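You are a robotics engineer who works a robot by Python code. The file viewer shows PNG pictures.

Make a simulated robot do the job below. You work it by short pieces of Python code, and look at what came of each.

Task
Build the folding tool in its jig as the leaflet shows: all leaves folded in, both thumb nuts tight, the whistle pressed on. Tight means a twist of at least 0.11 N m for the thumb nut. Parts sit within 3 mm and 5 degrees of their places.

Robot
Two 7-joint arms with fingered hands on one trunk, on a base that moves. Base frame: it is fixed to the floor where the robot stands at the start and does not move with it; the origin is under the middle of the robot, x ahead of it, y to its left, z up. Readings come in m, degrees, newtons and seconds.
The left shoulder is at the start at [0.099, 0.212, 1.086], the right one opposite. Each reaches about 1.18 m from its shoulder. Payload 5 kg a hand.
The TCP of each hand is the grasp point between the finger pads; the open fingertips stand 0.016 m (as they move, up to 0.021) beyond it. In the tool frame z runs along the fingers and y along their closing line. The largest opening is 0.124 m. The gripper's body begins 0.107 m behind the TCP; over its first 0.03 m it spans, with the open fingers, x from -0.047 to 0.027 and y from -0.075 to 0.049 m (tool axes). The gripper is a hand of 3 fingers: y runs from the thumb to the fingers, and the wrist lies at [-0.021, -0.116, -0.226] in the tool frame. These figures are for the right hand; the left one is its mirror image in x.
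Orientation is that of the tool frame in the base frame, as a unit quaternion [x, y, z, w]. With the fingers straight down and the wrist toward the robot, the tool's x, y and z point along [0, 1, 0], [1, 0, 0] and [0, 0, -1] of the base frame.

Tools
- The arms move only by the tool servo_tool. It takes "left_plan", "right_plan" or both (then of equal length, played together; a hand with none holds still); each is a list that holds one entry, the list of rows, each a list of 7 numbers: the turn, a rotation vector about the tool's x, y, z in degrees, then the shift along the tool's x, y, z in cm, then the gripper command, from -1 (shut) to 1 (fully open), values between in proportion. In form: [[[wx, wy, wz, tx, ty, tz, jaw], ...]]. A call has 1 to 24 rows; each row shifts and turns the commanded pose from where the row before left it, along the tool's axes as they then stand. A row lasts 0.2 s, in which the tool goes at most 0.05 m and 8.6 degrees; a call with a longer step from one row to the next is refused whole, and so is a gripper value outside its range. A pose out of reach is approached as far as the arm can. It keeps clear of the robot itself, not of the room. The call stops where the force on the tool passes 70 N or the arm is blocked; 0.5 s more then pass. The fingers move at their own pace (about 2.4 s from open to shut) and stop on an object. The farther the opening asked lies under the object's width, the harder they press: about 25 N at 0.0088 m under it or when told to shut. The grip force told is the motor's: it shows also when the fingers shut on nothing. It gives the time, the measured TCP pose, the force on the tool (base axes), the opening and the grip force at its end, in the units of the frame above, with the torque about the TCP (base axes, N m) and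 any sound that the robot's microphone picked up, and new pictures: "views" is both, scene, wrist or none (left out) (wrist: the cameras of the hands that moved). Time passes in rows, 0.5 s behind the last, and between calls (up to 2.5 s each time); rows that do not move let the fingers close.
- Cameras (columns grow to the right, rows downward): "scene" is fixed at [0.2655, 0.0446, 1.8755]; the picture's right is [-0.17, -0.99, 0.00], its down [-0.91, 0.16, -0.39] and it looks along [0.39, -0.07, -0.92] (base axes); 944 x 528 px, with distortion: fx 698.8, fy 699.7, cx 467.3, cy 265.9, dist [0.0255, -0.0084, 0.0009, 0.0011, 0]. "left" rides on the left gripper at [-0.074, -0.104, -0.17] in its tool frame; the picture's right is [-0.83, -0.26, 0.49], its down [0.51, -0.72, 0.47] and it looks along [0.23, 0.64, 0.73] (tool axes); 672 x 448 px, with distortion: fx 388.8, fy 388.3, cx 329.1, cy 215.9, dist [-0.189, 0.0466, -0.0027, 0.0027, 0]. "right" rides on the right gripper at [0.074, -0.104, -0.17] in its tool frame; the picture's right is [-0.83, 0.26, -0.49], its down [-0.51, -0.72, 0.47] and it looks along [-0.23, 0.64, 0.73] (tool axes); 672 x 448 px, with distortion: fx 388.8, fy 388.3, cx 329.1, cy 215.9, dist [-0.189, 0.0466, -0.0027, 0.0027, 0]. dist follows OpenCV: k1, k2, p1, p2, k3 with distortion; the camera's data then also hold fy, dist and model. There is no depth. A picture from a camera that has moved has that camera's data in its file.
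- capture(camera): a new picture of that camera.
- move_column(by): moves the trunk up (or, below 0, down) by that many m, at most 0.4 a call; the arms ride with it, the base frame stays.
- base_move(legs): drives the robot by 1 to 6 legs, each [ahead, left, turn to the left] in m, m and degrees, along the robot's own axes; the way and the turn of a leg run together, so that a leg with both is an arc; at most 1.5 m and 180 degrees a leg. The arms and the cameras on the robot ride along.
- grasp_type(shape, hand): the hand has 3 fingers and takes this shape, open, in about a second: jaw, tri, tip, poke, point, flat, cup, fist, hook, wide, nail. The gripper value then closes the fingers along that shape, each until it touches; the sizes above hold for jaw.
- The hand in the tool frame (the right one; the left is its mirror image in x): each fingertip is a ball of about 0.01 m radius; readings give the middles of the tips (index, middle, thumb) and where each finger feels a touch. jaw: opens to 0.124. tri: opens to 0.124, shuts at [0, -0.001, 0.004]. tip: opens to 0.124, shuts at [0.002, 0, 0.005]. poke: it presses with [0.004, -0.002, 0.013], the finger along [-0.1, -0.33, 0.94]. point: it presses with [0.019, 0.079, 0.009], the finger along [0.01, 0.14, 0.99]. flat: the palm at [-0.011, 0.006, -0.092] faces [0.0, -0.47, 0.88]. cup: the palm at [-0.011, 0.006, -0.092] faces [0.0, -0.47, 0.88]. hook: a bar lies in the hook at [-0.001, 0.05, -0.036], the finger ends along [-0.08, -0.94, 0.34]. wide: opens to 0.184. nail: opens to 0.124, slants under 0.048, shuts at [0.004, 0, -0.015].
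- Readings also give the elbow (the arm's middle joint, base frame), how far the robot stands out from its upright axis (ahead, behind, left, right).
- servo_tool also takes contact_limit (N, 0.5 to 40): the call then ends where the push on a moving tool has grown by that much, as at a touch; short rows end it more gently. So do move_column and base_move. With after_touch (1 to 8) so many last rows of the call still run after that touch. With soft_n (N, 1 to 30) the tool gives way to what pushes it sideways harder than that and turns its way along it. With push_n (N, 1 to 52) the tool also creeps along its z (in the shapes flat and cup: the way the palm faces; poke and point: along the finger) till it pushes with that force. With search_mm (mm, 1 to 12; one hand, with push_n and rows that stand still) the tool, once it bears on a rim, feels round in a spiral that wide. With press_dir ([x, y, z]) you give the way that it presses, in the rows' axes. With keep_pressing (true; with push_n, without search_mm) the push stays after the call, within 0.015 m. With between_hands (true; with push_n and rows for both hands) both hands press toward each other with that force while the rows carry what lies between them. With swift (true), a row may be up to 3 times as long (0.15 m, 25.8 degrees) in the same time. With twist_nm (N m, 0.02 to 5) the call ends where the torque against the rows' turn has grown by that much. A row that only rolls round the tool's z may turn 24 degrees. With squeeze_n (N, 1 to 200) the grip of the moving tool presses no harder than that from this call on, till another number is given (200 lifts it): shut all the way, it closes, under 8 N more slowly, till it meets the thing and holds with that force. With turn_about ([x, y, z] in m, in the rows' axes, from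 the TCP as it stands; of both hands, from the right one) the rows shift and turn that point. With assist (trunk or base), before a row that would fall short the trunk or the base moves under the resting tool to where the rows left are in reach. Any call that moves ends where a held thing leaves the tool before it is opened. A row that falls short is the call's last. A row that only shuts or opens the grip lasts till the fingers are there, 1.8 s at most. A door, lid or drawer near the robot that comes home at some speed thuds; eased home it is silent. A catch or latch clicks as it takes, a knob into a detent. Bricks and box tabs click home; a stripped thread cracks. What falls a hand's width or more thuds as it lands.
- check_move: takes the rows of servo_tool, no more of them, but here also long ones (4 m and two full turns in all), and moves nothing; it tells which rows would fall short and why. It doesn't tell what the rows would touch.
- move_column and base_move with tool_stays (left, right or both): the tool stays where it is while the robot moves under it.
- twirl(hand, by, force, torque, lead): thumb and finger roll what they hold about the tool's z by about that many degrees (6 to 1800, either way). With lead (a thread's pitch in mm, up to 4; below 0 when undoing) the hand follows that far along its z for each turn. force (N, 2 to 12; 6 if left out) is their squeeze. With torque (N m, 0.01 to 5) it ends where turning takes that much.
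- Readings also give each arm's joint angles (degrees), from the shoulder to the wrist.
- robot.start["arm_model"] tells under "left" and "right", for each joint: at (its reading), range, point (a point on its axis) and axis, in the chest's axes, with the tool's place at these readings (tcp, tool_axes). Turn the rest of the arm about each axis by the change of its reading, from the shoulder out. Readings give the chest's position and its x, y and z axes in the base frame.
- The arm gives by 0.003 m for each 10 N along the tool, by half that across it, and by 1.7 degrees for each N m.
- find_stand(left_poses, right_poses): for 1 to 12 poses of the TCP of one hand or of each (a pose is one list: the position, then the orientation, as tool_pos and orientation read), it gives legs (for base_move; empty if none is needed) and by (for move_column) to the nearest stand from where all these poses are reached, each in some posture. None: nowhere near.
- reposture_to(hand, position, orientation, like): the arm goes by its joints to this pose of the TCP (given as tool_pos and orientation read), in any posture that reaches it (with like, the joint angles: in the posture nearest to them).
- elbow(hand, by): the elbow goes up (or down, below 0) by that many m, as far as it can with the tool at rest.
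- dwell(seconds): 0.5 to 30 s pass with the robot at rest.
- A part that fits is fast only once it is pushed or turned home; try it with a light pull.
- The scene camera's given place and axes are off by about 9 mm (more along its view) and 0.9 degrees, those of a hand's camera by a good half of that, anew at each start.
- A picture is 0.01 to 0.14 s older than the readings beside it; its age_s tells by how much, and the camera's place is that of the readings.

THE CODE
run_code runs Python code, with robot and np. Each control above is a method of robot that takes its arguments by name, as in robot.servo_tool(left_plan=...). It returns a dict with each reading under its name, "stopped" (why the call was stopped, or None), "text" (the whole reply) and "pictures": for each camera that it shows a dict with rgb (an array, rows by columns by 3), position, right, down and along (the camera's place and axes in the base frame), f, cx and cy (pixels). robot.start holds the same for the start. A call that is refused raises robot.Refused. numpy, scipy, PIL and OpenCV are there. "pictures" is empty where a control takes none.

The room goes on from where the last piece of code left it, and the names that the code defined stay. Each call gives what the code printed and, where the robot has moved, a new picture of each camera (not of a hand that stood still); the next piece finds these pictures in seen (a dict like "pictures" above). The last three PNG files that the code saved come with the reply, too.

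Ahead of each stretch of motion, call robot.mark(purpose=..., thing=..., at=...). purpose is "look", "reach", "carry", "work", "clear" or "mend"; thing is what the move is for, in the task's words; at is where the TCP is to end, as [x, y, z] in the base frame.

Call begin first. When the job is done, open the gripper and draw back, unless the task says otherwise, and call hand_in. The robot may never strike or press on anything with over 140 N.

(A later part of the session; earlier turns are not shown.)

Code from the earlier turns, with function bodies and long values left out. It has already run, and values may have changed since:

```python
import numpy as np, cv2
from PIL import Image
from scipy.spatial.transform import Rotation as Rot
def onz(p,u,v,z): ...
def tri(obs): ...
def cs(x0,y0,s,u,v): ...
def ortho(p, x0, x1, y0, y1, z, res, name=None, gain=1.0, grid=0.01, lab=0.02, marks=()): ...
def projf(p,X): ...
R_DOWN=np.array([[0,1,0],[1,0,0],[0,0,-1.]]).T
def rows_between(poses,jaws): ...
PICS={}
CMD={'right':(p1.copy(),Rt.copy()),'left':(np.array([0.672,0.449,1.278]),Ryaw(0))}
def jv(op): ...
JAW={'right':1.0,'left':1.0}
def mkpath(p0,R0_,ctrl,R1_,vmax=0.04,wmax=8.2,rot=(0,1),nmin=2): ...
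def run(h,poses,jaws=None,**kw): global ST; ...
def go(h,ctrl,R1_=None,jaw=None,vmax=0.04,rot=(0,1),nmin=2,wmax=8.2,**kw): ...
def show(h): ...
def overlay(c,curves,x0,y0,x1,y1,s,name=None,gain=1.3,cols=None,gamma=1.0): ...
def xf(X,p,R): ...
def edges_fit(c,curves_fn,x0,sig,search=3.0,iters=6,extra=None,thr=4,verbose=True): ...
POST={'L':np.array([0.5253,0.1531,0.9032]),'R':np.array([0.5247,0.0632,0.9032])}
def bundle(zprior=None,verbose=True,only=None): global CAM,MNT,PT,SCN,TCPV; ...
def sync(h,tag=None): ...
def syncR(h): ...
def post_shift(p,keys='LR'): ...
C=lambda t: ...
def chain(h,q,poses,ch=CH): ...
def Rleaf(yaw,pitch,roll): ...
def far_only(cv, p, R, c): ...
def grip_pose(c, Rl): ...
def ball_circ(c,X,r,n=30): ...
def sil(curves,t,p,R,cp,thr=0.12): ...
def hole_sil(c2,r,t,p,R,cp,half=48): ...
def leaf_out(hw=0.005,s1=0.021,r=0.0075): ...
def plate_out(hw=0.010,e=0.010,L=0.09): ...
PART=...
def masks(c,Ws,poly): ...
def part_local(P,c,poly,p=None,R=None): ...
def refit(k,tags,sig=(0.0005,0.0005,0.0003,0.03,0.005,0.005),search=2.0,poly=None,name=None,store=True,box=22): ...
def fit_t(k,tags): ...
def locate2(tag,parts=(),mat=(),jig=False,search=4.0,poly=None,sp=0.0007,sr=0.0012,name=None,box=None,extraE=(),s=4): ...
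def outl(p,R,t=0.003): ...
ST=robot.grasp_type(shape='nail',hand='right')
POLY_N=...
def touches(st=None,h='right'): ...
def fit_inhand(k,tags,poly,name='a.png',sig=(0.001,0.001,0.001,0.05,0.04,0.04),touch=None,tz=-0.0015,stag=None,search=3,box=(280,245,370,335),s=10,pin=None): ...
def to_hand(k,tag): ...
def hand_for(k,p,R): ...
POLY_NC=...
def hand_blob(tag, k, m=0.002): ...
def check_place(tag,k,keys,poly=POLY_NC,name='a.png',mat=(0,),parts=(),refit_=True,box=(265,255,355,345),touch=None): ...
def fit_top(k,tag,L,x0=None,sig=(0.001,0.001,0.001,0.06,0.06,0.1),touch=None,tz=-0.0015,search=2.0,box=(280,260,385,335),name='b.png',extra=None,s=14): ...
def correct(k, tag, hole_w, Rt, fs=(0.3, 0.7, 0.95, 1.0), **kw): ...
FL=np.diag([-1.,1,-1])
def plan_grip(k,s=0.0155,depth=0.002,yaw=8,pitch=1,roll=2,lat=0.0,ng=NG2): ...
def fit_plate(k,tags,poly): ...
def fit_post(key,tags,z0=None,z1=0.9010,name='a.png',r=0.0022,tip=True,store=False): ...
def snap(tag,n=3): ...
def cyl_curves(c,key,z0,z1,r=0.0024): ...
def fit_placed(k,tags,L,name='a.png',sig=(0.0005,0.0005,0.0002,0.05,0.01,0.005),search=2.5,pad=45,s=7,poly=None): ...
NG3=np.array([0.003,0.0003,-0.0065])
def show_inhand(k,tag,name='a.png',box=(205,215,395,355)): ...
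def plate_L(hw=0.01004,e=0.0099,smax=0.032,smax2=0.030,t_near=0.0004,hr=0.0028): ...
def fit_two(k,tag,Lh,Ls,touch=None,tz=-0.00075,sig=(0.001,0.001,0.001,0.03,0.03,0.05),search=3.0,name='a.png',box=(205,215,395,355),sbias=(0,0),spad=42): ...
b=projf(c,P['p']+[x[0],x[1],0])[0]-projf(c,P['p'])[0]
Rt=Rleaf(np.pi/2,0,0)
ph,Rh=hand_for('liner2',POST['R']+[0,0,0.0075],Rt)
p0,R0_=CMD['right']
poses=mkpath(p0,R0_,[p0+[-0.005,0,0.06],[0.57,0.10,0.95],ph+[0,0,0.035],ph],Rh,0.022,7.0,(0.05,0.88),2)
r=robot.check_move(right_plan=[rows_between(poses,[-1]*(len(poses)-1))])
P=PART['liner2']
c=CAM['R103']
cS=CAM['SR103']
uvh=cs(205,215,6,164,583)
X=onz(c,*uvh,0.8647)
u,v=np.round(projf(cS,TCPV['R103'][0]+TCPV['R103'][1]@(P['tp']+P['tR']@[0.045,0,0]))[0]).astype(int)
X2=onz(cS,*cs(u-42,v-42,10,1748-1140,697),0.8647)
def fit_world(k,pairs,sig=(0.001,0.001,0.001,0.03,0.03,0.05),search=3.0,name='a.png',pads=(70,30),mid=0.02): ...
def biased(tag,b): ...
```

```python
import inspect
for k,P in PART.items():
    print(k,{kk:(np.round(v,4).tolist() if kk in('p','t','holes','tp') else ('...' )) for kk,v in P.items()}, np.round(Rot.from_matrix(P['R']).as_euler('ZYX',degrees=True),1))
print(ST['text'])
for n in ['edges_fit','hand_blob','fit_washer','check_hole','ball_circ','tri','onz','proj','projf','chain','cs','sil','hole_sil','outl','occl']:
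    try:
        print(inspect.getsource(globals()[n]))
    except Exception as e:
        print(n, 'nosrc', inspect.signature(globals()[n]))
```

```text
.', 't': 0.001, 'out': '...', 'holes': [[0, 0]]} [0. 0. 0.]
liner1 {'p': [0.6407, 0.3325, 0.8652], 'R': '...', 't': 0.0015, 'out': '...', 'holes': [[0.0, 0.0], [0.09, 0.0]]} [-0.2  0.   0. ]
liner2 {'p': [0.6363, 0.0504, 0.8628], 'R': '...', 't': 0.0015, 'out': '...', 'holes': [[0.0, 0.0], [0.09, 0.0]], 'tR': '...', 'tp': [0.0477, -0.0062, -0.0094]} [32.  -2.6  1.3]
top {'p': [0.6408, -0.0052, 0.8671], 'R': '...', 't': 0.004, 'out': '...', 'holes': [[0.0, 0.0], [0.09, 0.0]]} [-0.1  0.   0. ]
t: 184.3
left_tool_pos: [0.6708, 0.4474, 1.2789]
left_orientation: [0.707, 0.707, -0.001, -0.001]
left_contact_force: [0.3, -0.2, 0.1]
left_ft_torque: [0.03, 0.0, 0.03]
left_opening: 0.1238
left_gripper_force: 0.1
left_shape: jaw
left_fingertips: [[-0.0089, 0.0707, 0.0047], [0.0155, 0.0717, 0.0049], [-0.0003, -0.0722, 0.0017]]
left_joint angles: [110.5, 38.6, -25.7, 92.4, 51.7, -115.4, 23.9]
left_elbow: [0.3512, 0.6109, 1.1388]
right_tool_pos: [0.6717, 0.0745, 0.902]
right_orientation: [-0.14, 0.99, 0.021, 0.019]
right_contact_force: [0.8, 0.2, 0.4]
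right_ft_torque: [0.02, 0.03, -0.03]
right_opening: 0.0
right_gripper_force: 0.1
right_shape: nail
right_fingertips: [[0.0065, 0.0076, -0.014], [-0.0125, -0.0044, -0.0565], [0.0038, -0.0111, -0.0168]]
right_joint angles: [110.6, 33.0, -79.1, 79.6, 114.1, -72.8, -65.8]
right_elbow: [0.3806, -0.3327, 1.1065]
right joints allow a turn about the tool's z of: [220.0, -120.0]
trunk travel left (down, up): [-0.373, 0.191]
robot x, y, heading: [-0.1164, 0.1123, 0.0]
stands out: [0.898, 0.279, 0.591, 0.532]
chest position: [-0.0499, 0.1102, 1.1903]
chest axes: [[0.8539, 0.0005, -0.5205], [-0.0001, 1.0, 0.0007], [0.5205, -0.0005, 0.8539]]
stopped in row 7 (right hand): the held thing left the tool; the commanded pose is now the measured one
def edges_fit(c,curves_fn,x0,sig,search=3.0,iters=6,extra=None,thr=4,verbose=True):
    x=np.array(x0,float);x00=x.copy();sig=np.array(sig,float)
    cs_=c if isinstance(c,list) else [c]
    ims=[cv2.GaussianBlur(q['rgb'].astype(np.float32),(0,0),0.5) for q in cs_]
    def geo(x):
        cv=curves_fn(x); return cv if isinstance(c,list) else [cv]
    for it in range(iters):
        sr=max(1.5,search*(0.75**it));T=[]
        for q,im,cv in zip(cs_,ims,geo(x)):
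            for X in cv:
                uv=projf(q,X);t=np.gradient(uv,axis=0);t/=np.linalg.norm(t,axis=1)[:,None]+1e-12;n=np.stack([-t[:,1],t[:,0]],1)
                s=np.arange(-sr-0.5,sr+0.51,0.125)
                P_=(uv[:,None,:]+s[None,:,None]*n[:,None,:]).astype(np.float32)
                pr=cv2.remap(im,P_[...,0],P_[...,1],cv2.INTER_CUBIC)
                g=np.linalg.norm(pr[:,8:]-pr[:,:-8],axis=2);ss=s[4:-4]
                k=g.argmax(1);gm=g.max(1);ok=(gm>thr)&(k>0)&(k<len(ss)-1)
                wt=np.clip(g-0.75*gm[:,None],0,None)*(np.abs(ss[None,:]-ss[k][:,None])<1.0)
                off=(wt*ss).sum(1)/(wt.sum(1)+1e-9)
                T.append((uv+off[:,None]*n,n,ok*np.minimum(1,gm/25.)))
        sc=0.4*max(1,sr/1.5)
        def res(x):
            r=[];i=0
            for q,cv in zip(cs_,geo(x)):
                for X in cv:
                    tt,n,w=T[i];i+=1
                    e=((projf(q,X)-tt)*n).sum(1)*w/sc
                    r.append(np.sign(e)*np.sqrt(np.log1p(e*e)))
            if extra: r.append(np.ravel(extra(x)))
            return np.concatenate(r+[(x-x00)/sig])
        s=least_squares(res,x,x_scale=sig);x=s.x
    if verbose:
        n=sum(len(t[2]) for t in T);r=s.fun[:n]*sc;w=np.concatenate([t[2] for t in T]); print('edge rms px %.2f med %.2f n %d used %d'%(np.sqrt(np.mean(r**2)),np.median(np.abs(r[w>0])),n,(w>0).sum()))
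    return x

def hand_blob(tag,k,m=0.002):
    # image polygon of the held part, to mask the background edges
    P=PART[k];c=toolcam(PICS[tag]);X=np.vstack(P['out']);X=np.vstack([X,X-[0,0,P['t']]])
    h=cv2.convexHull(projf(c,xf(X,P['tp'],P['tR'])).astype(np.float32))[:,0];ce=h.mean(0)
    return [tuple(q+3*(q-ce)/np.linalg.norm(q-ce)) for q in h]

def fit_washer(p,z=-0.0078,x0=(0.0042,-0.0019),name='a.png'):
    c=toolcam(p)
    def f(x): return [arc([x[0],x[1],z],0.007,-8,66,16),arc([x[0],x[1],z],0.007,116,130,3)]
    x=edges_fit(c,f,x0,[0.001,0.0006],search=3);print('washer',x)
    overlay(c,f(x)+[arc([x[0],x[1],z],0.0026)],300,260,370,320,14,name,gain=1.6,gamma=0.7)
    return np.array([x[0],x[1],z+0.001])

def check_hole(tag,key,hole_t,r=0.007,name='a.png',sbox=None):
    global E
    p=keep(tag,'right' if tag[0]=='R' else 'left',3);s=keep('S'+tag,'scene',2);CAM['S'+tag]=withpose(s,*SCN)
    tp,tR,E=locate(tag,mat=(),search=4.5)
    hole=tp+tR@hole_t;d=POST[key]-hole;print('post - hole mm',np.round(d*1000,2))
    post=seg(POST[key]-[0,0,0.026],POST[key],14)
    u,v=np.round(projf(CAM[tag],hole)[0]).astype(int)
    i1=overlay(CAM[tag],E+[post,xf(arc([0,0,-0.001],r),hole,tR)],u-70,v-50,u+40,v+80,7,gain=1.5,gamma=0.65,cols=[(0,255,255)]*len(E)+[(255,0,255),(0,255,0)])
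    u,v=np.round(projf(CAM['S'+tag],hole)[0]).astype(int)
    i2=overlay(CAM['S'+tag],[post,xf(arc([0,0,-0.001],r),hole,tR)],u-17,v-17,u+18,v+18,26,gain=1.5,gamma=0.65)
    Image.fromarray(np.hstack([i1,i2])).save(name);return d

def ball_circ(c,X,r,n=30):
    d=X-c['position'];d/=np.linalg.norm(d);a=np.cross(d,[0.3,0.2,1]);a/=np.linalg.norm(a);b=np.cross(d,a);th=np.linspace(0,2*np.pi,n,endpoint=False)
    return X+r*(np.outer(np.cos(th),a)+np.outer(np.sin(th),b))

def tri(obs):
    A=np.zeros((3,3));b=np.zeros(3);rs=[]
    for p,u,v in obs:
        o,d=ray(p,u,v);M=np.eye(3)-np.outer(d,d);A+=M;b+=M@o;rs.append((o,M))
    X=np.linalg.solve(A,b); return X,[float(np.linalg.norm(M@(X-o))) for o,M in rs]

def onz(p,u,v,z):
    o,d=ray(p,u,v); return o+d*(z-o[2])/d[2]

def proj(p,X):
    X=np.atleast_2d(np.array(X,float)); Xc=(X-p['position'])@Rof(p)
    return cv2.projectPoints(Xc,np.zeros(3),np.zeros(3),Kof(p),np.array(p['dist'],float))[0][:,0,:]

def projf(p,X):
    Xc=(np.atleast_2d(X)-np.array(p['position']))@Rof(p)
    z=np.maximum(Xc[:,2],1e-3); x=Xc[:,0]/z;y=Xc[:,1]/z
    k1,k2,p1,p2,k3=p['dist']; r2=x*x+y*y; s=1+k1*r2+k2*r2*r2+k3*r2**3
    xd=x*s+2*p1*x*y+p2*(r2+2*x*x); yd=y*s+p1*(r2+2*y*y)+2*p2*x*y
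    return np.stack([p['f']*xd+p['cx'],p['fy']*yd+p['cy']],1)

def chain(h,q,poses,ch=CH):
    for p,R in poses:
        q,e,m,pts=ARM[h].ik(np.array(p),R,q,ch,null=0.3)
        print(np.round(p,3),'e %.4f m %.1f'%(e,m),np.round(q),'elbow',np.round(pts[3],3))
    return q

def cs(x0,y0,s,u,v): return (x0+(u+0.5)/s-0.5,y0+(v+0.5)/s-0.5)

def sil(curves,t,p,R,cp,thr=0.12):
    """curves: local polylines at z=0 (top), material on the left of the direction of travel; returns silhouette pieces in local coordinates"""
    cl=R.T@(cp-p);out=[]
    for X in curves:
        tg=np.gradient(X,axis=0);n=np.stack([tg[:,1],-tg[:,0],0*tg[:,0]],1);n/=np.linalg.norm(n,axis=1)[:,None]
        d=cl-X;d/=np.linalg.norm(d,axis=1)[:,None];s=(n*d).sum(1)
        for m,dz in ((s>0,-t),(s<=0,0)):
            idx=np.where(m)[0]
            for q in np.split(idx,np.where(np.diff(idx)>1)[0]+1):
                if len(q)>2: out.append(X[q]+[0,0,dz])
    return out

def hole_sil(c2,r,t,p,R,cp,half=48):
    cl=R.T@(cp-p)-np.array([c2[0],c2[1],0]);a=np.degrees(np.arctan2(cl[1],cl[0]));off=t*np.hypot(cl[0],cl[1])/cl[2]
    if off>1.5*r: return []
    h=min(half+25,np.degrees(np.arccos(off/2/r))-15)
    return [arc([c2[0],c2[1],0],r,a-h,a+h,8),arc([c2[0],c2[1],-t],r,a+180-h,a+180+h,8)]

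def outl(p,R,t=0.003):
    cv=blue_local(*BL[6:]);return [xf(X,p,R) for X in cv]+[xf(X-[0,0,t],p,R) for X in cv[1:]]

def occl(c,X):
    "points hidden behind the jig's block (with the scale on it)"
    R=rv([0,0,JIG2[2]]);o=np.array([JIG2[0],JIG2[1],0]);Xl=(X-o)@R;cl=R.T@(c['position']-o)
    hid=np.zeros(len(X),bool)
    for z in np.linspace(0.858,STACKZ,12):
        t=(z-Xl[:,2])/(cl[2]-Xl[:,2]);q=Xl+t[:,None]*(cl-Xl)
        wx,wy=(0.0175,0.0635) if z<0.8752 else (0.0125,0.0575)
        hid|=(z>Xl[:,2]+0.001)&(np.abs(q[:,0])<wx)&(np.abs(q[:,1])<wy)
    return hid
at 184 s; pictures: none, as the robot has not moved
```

```python
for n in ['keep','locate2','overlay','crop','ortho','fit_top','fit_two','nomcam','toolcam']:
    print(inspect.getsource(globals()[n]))
p=robot.capture(camera='scene');print(type(p),list(p.keys()) if isinstance(p,dict) else '')
Image.fromarray(CAM['SR103']['rgb'].astype(np.uint8)).resize((1888,1056),Image.LANCZOS).save('s.png')
Image.fromarray(CAM['R103']['rgb'].astype(np.uint8)).resize((1344,896),Image.LANCZOS).save('r.png')
```

```text
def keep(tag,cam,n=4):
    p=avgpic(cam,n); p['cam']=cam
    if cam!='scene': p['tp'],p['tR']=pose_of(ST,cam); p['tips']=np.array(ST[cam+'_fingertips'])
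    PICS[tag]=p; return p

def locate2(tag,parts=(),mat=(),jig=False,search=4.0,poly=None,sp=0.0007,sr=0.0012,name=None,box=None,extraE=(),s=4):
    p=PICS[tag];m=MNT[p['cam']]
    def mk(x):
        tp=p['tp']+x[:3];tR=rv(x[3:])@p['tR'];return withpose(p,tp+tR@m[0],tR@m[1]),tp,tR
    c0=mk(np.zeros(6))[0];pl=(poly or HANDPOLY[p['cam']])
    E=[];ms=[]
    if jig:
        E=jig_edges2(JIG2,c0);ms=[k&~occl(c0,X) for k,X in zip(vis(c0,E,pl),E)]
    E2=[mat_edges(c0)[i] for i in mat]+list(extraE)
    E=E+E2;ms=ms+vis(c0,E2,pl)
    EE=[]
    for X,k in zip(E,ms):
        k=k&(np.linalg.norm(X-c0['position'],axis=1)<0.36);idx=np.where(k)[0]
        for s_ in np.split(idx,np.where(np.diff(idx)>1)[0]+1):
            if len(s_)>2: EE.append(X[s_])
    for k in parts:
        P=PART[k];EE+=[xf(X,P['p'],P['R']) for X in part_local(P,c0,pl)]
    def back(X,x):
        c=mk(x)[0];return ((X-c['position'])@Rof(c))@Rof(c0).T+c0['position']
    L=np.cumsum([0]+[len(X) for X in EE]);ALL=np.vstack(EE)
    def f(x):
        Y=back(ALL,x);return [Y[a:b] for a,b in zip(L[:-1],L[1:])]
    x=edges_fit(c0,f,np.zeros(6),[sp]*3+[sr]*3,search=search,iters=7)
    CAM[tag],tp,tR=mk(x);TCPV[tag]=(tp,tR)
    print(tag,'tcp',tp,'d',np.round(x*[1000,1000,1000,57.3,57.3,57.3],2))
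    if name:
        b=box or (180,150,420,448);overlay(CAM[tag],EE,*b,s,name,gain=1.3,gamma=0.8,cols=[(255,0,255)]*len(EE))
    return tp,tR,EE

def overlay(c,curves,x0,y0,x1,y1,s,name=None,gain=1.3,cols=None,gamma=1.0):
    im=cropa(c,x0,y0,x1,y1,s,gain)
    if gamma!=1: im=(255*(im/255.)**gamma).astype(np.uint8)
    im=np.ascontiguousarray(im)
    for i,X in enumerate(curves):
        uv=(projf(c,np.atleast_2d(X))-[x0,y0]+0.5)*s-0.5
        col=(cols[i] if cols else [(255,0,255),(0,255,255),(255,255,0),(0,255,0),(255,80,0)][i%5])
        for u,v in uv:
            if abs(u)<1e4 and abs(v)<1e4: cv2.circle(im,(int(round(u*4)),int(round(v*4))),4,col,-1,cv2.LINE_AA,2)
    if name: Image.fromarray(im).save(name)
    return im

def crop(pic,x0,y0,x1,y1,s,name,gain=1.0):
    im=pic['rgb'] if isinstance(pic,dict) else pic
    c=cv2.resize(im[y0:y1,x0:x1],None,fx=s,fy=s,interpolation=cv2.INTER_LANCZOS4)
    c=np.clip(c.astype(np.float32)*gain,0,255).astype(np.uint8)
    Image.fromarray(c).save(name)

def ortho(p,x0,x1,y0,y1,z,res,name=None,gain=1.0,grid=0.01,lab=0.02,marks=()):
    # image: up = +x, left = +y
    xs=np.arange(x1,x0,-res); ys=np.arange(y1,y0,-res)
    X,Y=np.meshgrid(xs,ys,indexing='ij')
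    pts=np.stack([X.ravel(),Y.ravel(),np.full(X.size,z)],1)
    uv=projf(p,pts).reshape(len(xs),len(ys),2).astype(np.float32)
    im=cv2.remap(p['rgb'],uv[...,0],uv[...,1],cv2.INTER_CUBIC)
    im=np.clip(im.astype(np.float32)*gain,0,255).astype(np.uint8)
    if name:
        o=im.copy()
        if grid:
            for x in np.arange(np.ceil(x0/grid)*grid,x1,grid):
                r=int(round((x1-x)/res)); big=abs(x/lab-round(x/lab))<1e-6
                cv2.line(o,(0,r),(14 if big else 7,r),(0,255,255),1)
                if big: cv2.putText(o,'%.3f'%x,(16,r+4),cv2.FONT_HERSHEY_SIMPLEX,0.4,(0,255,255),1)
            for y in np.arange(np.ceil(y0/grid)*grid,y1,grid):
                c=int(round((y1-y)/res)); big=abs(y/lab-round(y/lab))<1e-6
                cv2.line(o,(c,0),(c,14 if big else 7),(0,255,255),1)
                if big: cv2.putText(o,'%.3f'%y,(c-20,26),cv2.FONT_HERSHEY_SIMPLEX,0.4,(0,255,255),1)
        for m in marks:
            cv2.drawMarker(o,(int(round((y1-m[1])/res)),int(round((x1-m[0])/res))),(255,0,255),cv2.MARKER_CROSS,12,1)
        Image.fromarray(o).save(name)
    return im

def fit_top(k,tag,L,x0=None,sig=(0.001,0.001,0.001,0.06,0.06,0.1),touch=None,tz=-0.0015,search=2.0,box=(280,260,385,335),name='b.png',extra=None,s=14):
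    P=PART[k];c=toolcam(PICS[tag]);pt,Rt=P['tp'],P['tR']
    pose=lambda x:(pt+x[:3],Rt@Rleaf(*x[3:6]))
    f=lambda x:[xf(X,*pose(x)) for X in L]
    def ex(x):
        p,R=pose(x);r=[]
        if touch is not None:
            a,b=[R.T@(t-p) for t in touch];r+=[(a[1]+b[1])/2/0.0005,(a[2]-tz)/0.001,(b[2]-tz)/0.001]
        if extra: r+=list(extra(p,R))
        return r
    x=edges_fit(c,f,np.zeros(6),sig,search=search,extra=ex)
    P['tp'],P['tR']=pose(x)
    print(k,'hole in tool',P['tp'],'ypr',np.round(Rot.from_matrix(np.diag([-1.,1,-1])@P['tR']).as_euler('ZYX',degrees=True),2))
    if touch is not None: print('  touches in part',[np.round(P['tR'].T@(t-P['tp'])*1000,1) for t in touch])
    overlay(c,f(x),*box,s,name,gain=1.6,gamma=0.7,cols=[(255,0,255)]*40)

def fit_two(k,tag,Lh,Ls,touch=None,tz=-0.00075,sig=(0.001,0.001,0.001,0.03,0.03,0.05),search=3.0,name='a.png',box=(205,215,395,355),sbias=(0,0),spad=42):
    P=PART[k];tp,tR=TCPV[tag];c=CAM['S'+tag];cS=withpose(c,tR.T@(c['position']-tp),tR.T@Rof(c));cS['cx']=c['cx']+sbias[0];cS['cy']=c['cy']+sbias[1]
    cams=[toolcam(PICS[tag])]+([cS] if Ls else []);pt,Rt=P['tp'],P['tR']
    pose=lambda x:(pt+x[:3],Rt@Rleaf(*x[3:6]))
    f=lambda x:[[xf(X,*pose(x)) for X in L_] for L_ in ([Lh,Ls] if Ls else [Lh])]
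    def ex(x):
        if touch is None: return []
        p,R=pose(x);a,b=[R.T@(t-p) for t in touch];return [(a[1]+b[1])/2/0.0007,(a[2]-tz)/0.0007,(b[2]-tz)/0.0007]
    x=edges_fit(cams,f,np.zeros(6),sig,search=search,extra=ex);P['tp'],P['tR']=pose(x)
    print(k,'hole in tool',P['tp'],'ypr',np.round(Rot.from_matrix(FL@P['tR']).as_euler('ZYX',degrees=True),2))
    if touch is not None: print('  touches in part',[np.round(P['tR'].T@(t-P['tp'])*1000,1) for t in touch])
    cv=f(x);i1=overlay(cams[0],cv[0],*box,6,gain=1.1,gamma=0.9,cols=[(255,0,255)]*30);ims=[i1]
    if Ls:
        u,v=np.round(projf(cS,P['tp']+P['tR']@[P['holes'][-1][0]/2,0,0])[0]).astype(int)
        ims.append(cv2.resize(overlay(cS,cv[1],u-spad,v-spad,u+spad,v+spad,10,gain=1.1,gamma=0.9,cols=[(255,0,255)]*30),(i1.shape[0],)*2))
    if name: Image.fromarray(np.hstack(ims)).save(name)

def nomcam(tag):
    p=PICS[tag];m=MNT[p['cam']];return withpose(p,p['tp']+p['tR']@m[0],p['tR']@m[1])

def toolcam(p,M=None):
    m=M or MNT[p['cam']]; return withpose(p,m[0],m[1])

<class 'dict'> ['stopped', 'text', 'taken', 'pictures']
at 184 s; pictures: s.png, r.png
```

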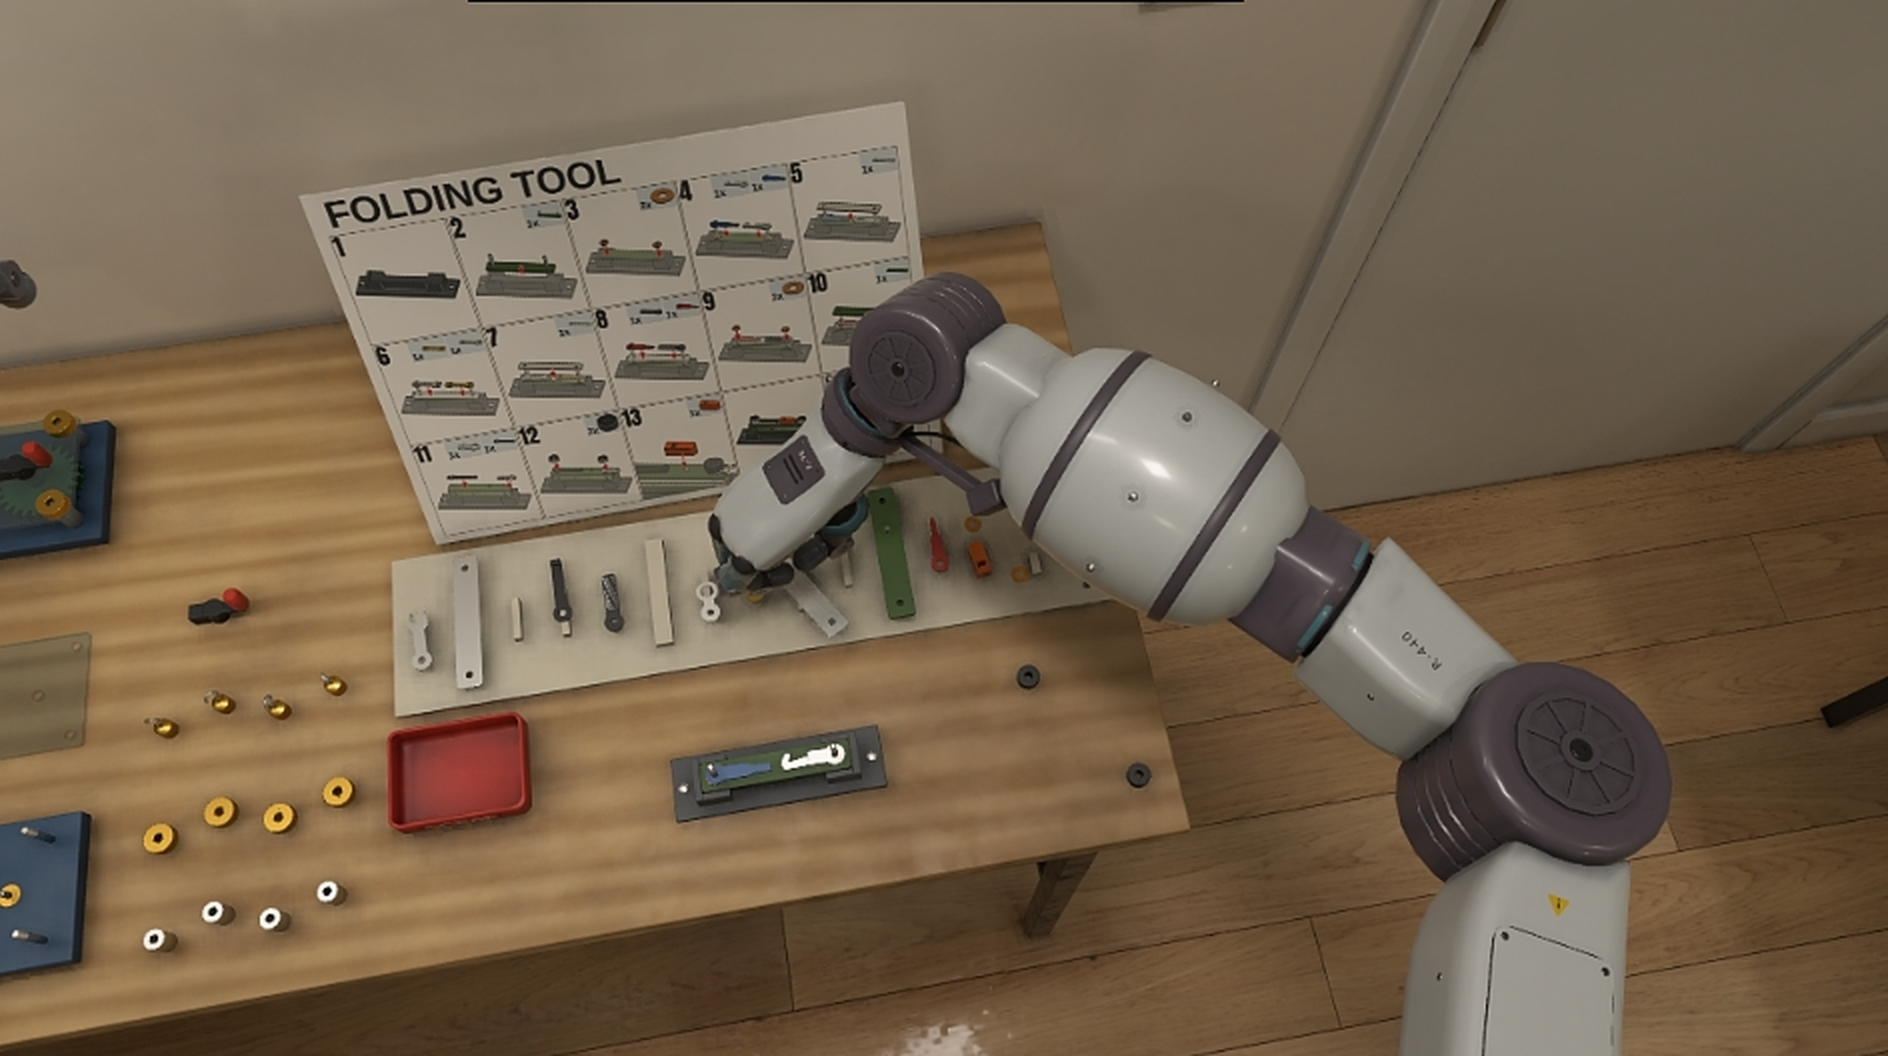

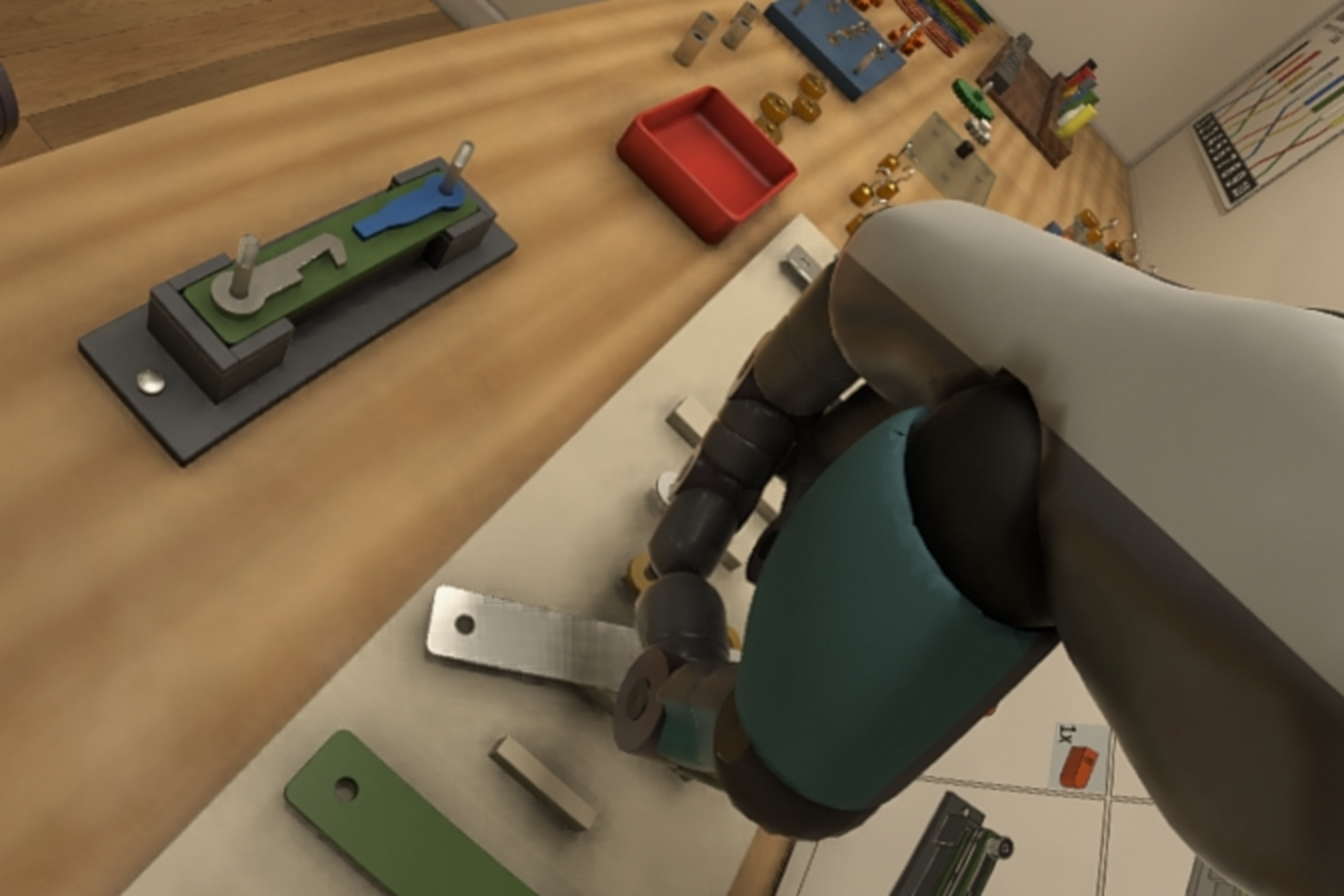

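```python
sync('right');syncR('right')
p,R=plan_grip('liner2',s=0.011,depth=0.0032,yaw=8,pitch=-5,roll=2,ng=NG3)
print(p,np.round(Rot.from_matrix(R@R_DOWN.T).as_euler('ZYX',degrees=True),2),PART['liner2']['tp'])
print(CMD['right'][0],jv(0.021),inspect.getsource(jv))
q=chain('right',np.array(ST['right_joint angles']),[(p+[0,0,0.02],R),(p,R)])
print(POLY_N,POLY_NC)
```

```text
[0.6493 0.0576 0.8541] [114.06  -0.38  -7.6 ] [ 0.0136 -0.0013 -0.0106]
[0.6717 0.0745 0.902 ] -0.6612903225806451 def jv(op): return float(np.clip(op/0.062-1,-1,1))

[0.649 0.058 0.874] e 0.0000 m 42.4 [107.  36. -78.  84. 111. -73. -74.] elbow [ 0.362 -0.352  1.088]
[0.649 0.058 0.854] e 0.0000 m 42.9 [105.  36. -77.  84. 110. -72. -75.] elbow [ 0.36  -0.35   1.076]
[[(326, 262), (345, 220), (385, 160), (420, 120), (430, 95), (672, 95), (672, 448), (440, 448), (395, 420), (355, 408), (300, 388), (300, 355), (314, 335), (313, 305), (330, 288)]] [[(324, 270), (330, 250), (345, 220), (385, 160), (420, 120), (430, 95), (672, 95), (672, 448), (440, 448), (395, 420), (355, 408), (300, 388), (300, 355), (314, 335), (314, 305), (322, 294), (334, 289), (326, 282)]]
at 184 s; pictures: none, as the robot has not moved
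```

```python
robot.mark(purpose='mend',thing='liner',at=[float(x) for x in p])
go('right',[p+[0.002,0.002,0.036],p+[0,0,0.013]],R,jaw=jv(0.022),vmax=0.014,nmin=5)
show('right');snap('R104')
tp,tR,E=locate2('R104',('top','liner2'),mat=(0,),jig=True,poly=POLY_N,search=4,name='a.png',box=(20,60,420,448),s=3)
```

```text
t 186.0 right [0.6487 0.058  0.8687] -cmd mm [-0.6  0.4  1.6] ypr [113.86  -0.44  -7.36] F [0.5, 0.2, 0.1] T [0.01, 0.01, -0.05] open 0.0204 grip 0.0
   q [108.0, 36.2, -79.7, 84.7, 112.0, -71.4, -74.0] elbow [0.3628, -0.3508, 1.0915] tips [[0.0041, 0.0208, -0.0137], [-0.0128, -0.0039, -0.0558], [0.0024, -0.0216, -0.0161]]
    ["right joints allow a turn about the tool's z of: [220.0, -120.0]"]
edge rms px 0.21 med 0.15 n 331 used 296
R104 tcp [0.6484 0.0584 0.8692] d [-0.28  0.35  0.51 -0.13 -0.02  0.13]
at 186 s; pictures: scene, right, a.png
```

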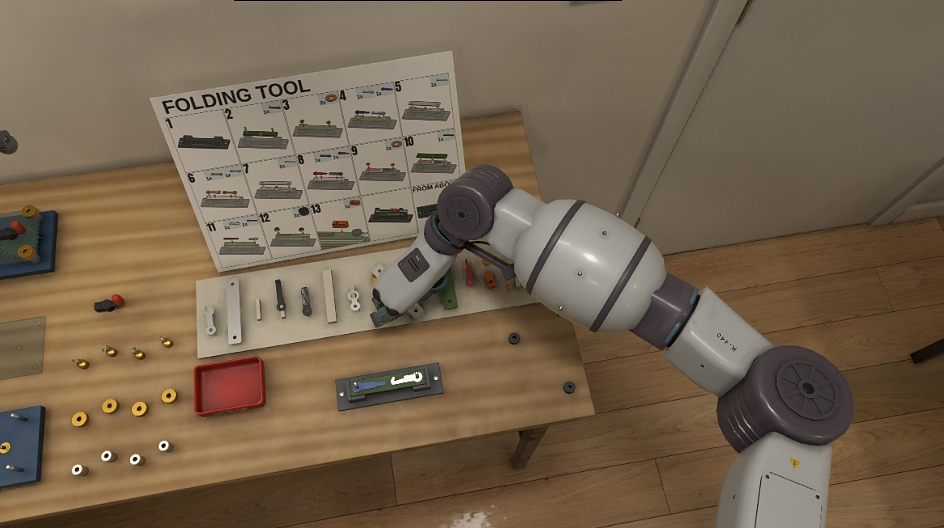

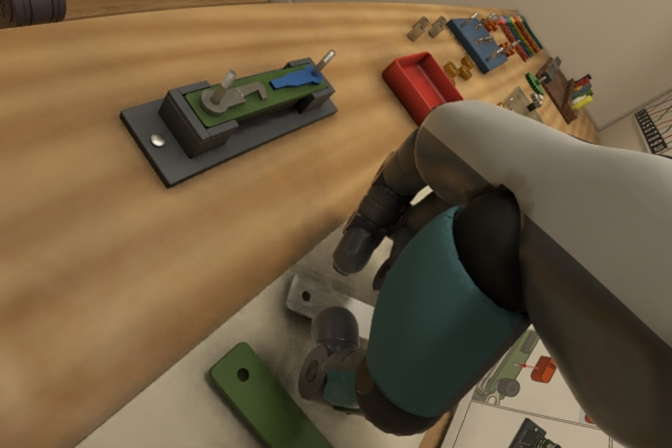

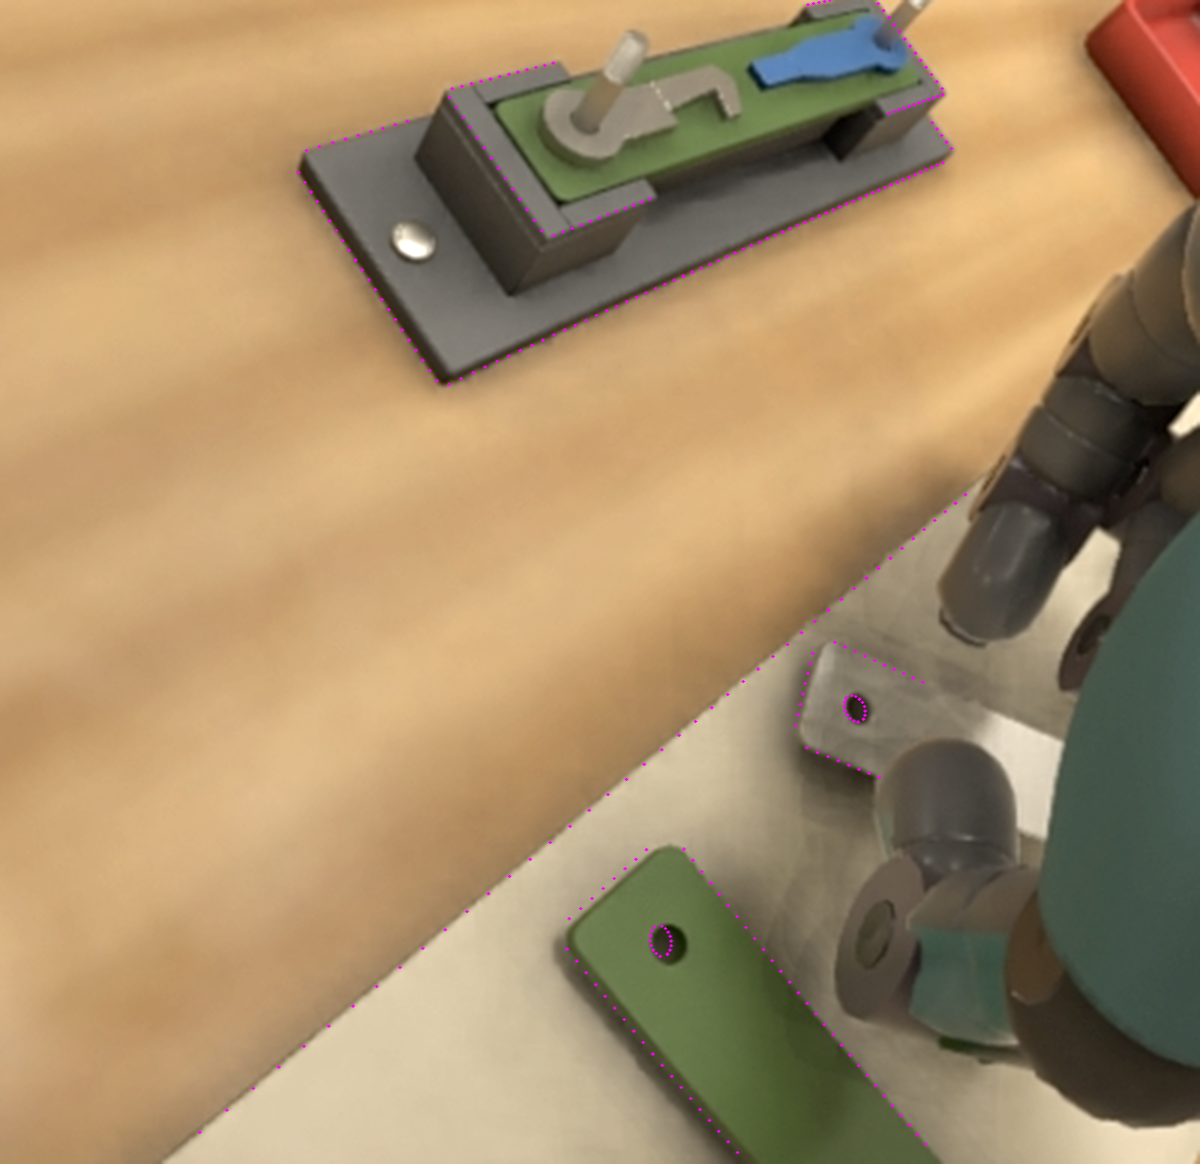

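```python
tp,tR,E=locate2('R104',('liner2',),mat=(0,),jig=True,poly=POLY_N,search=3)
sync('right','R104')
go('right',p,R,vmax=0.004,nmin=4,contact_limit=3)
show('right');snap('R105')
tp,tR,E=locate2('R105',('liner2',),mat=(0,),jig=True,poly=POLY_N,search=4)
to_hand('liner2','R105');print(PART['liner2']['tp'],np.round(Rot.from_matrix(FL@PART['liner2']['tR']).as_euler('ZYX',degrees=True),2))
show_inhand('liner2','R105',box=(250,220,410,370))
```

```text
edge rms px 0.22 med 0.17 n 259 used 244
R104 tcp [0.6485 0.0583 0.8692] d [-0.24  0.25  0.55 -0.12  0.    0.12]
t 187.3 right [0.648  0.0559 0.8546] -cmd mm [-1.3 -1.7  0.5] ypr [113.86  -0.33  -7.34] F [-0.2, 0.9, -0.4] T [-0.01, 0.01, 0.02] open 0.0204 grip 0.0
   q [107.0, 36.0, -79.7, 84.1, 111.5, -71.0, -74.7] elbow [0.3611, -0.3512, 1.0851] tips [[0.0041, 0.0208, -0.0137], [-0.0128, -0.0039, -0.0558], [0.0024, -0.0216, -0.0161]]
    ["right joints allow a turn about the tool's z of: [220.0, -120.0]"]
edge rms px 0.25 med 0.18 n 244 used 232
R105 tcp [0.6492 0.0566 0.8551] d [ 1.22  0.69  0.53 -0.08  0.05  0.11]
[ 0.0133 -0.0004 -0.0094] [8.08 4.65 2.07]
at 187 s; pictures: scene, right, a.png
```

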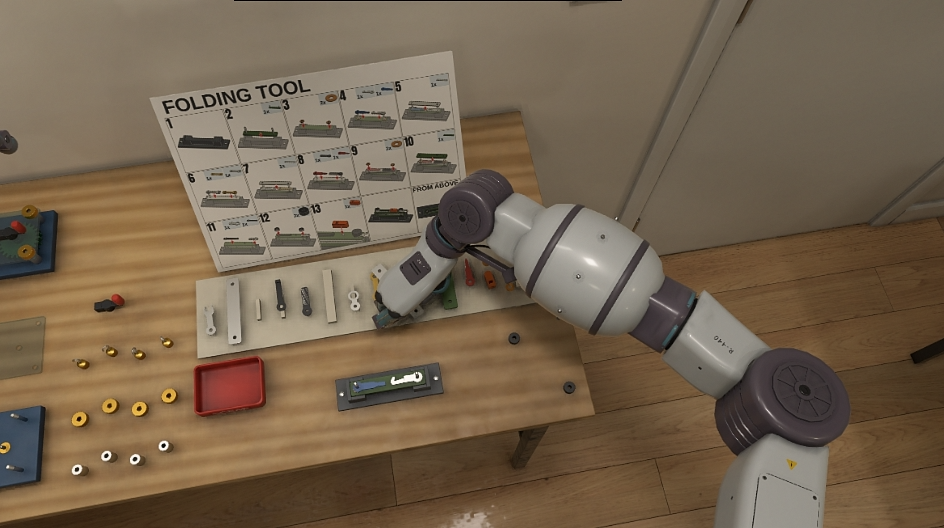

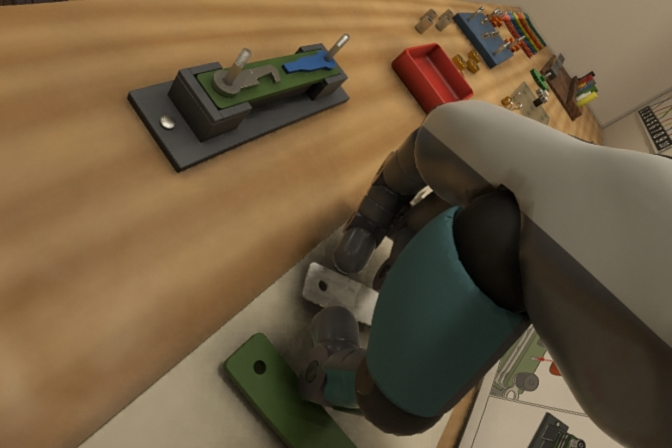

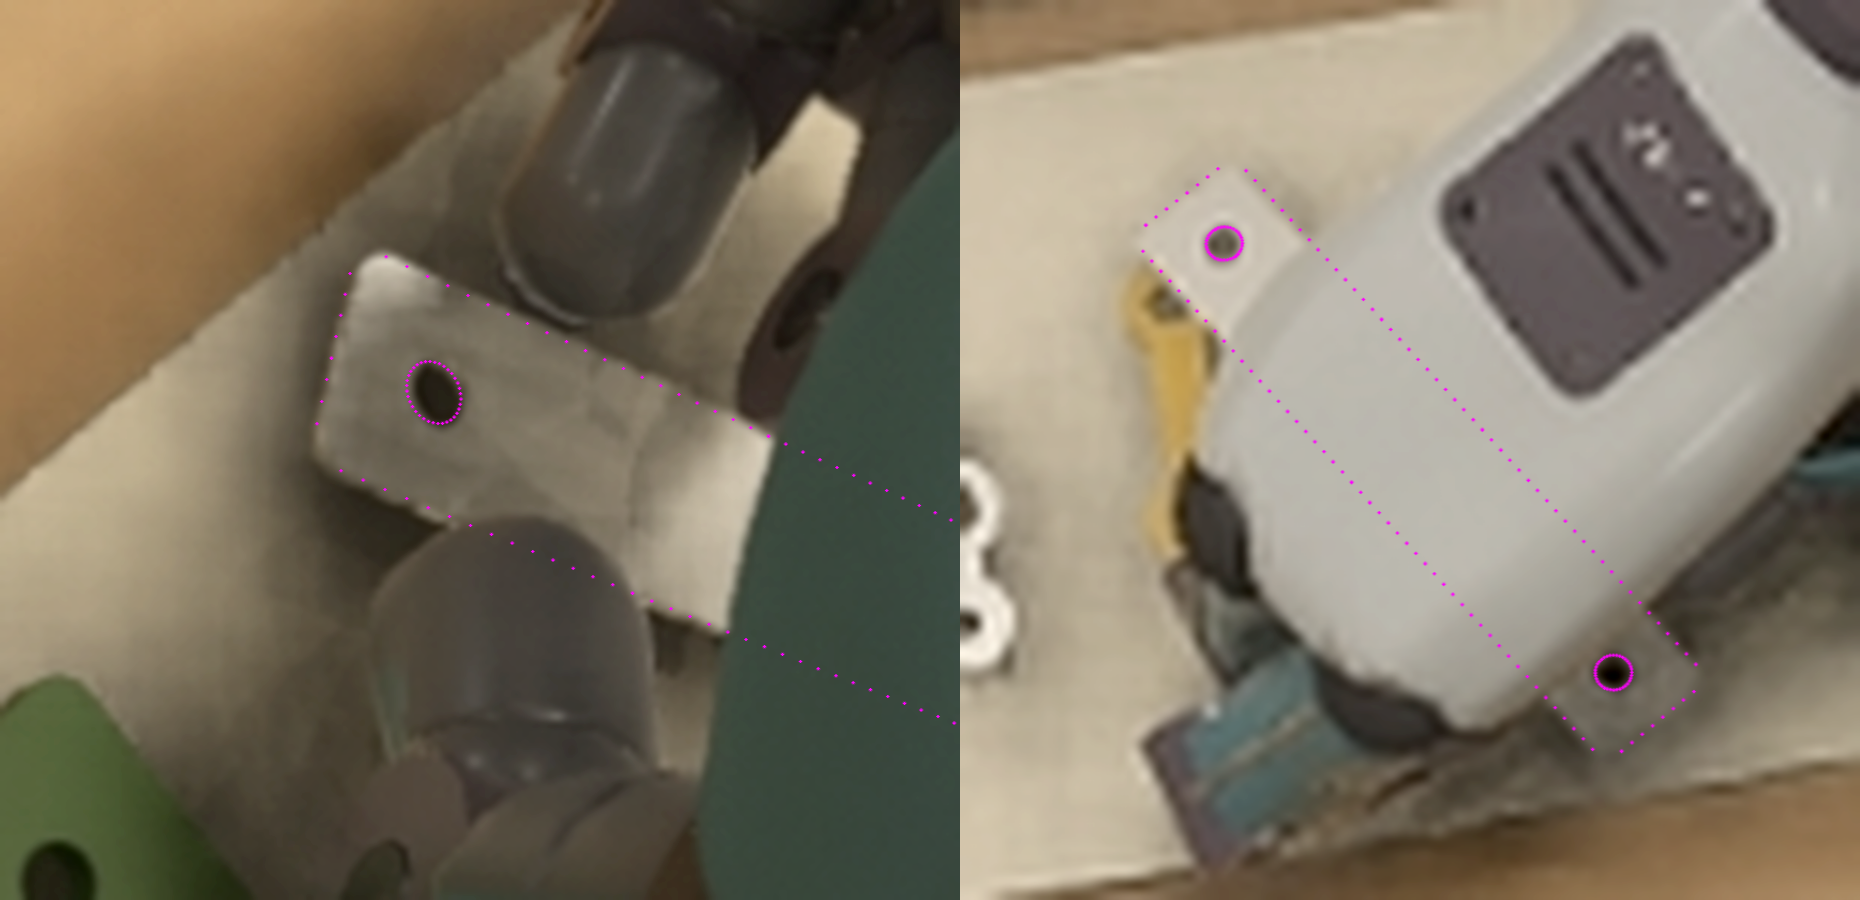

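```python
p0,R0=CMD['right'];d=np.array([-0.0002,0.0005,-0.0016])
poses=[(p0,R0),(p0+d*0.6,R0),(p0+d,R0),(p0+d,R0),(p0+d,R0),(p0+d,R0),(p0+d,R0),(p0+d,R0)]
run('right',poses,[jv(0.022)]*3+[-1]*4,squeeze_n=7)
show('right');print(touches());snap('R106')
tp,tR,E=locate2('R106',(),mat=(0,),jig=True,poly=POLY_NC+[hand_blob('R106','liner2')],search=4)
to_hand('liner2','R106');print(PART['liner2']['tp'],np.round(Rot.from_matrix(FL@PART['liner2']['tR']).as_euler('ZYX',degrees=True),2))
show_inhand('liner2','R106',box=(250,220,410,370))
```

```text
t 189.3 right [0.6494 0.0554 0.8524] -cmd mm [ 0.3 -2.7 -0.1] ypr [113.86  -0.33  -7.34] F [-0.9, -0.2, 0.2] T [0.0, 0.03, 0.0] open 0.0125 grip 5.4
   q [107.4, 36.2, -80.4, 84.2, 111.9, -70.5, -75.0] elbow [0.3628, -0.3544, 1.0859] tips [[0.0048, 0.0149, -0.015], [-0.0127, -0.0042, -0.0667], [0.003, -0.0183, -0.0166]]
    ['left_mean force: [0.16, -0.25, -0.1]', 'right_mean force: [-0.01, 0.07, 0.03]', 'right_touch: [[0.0037, 0.0077, -0.013], -, [0.0064, -0.0116, -0.0074]]', "right joints allow a turn about the tool's z of: [220.0, -120.0]"]
[array([ 0.0037,  0.0077, -0.013 ]), None, array([ 0.0064, -0.0116, -0.0074])]
edge rms px 0.21 med 0.14 n 214 used 209
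R106 tcp [0.649  0.0558 0.8531] d [-0.44  0.45  0.72 -0.07 -0.06  0.13]
[ 0.0125  0.0002 -0.0114] [8.07 4.75 2.12]
at 189 s; pictures: scene, right, a.png
```

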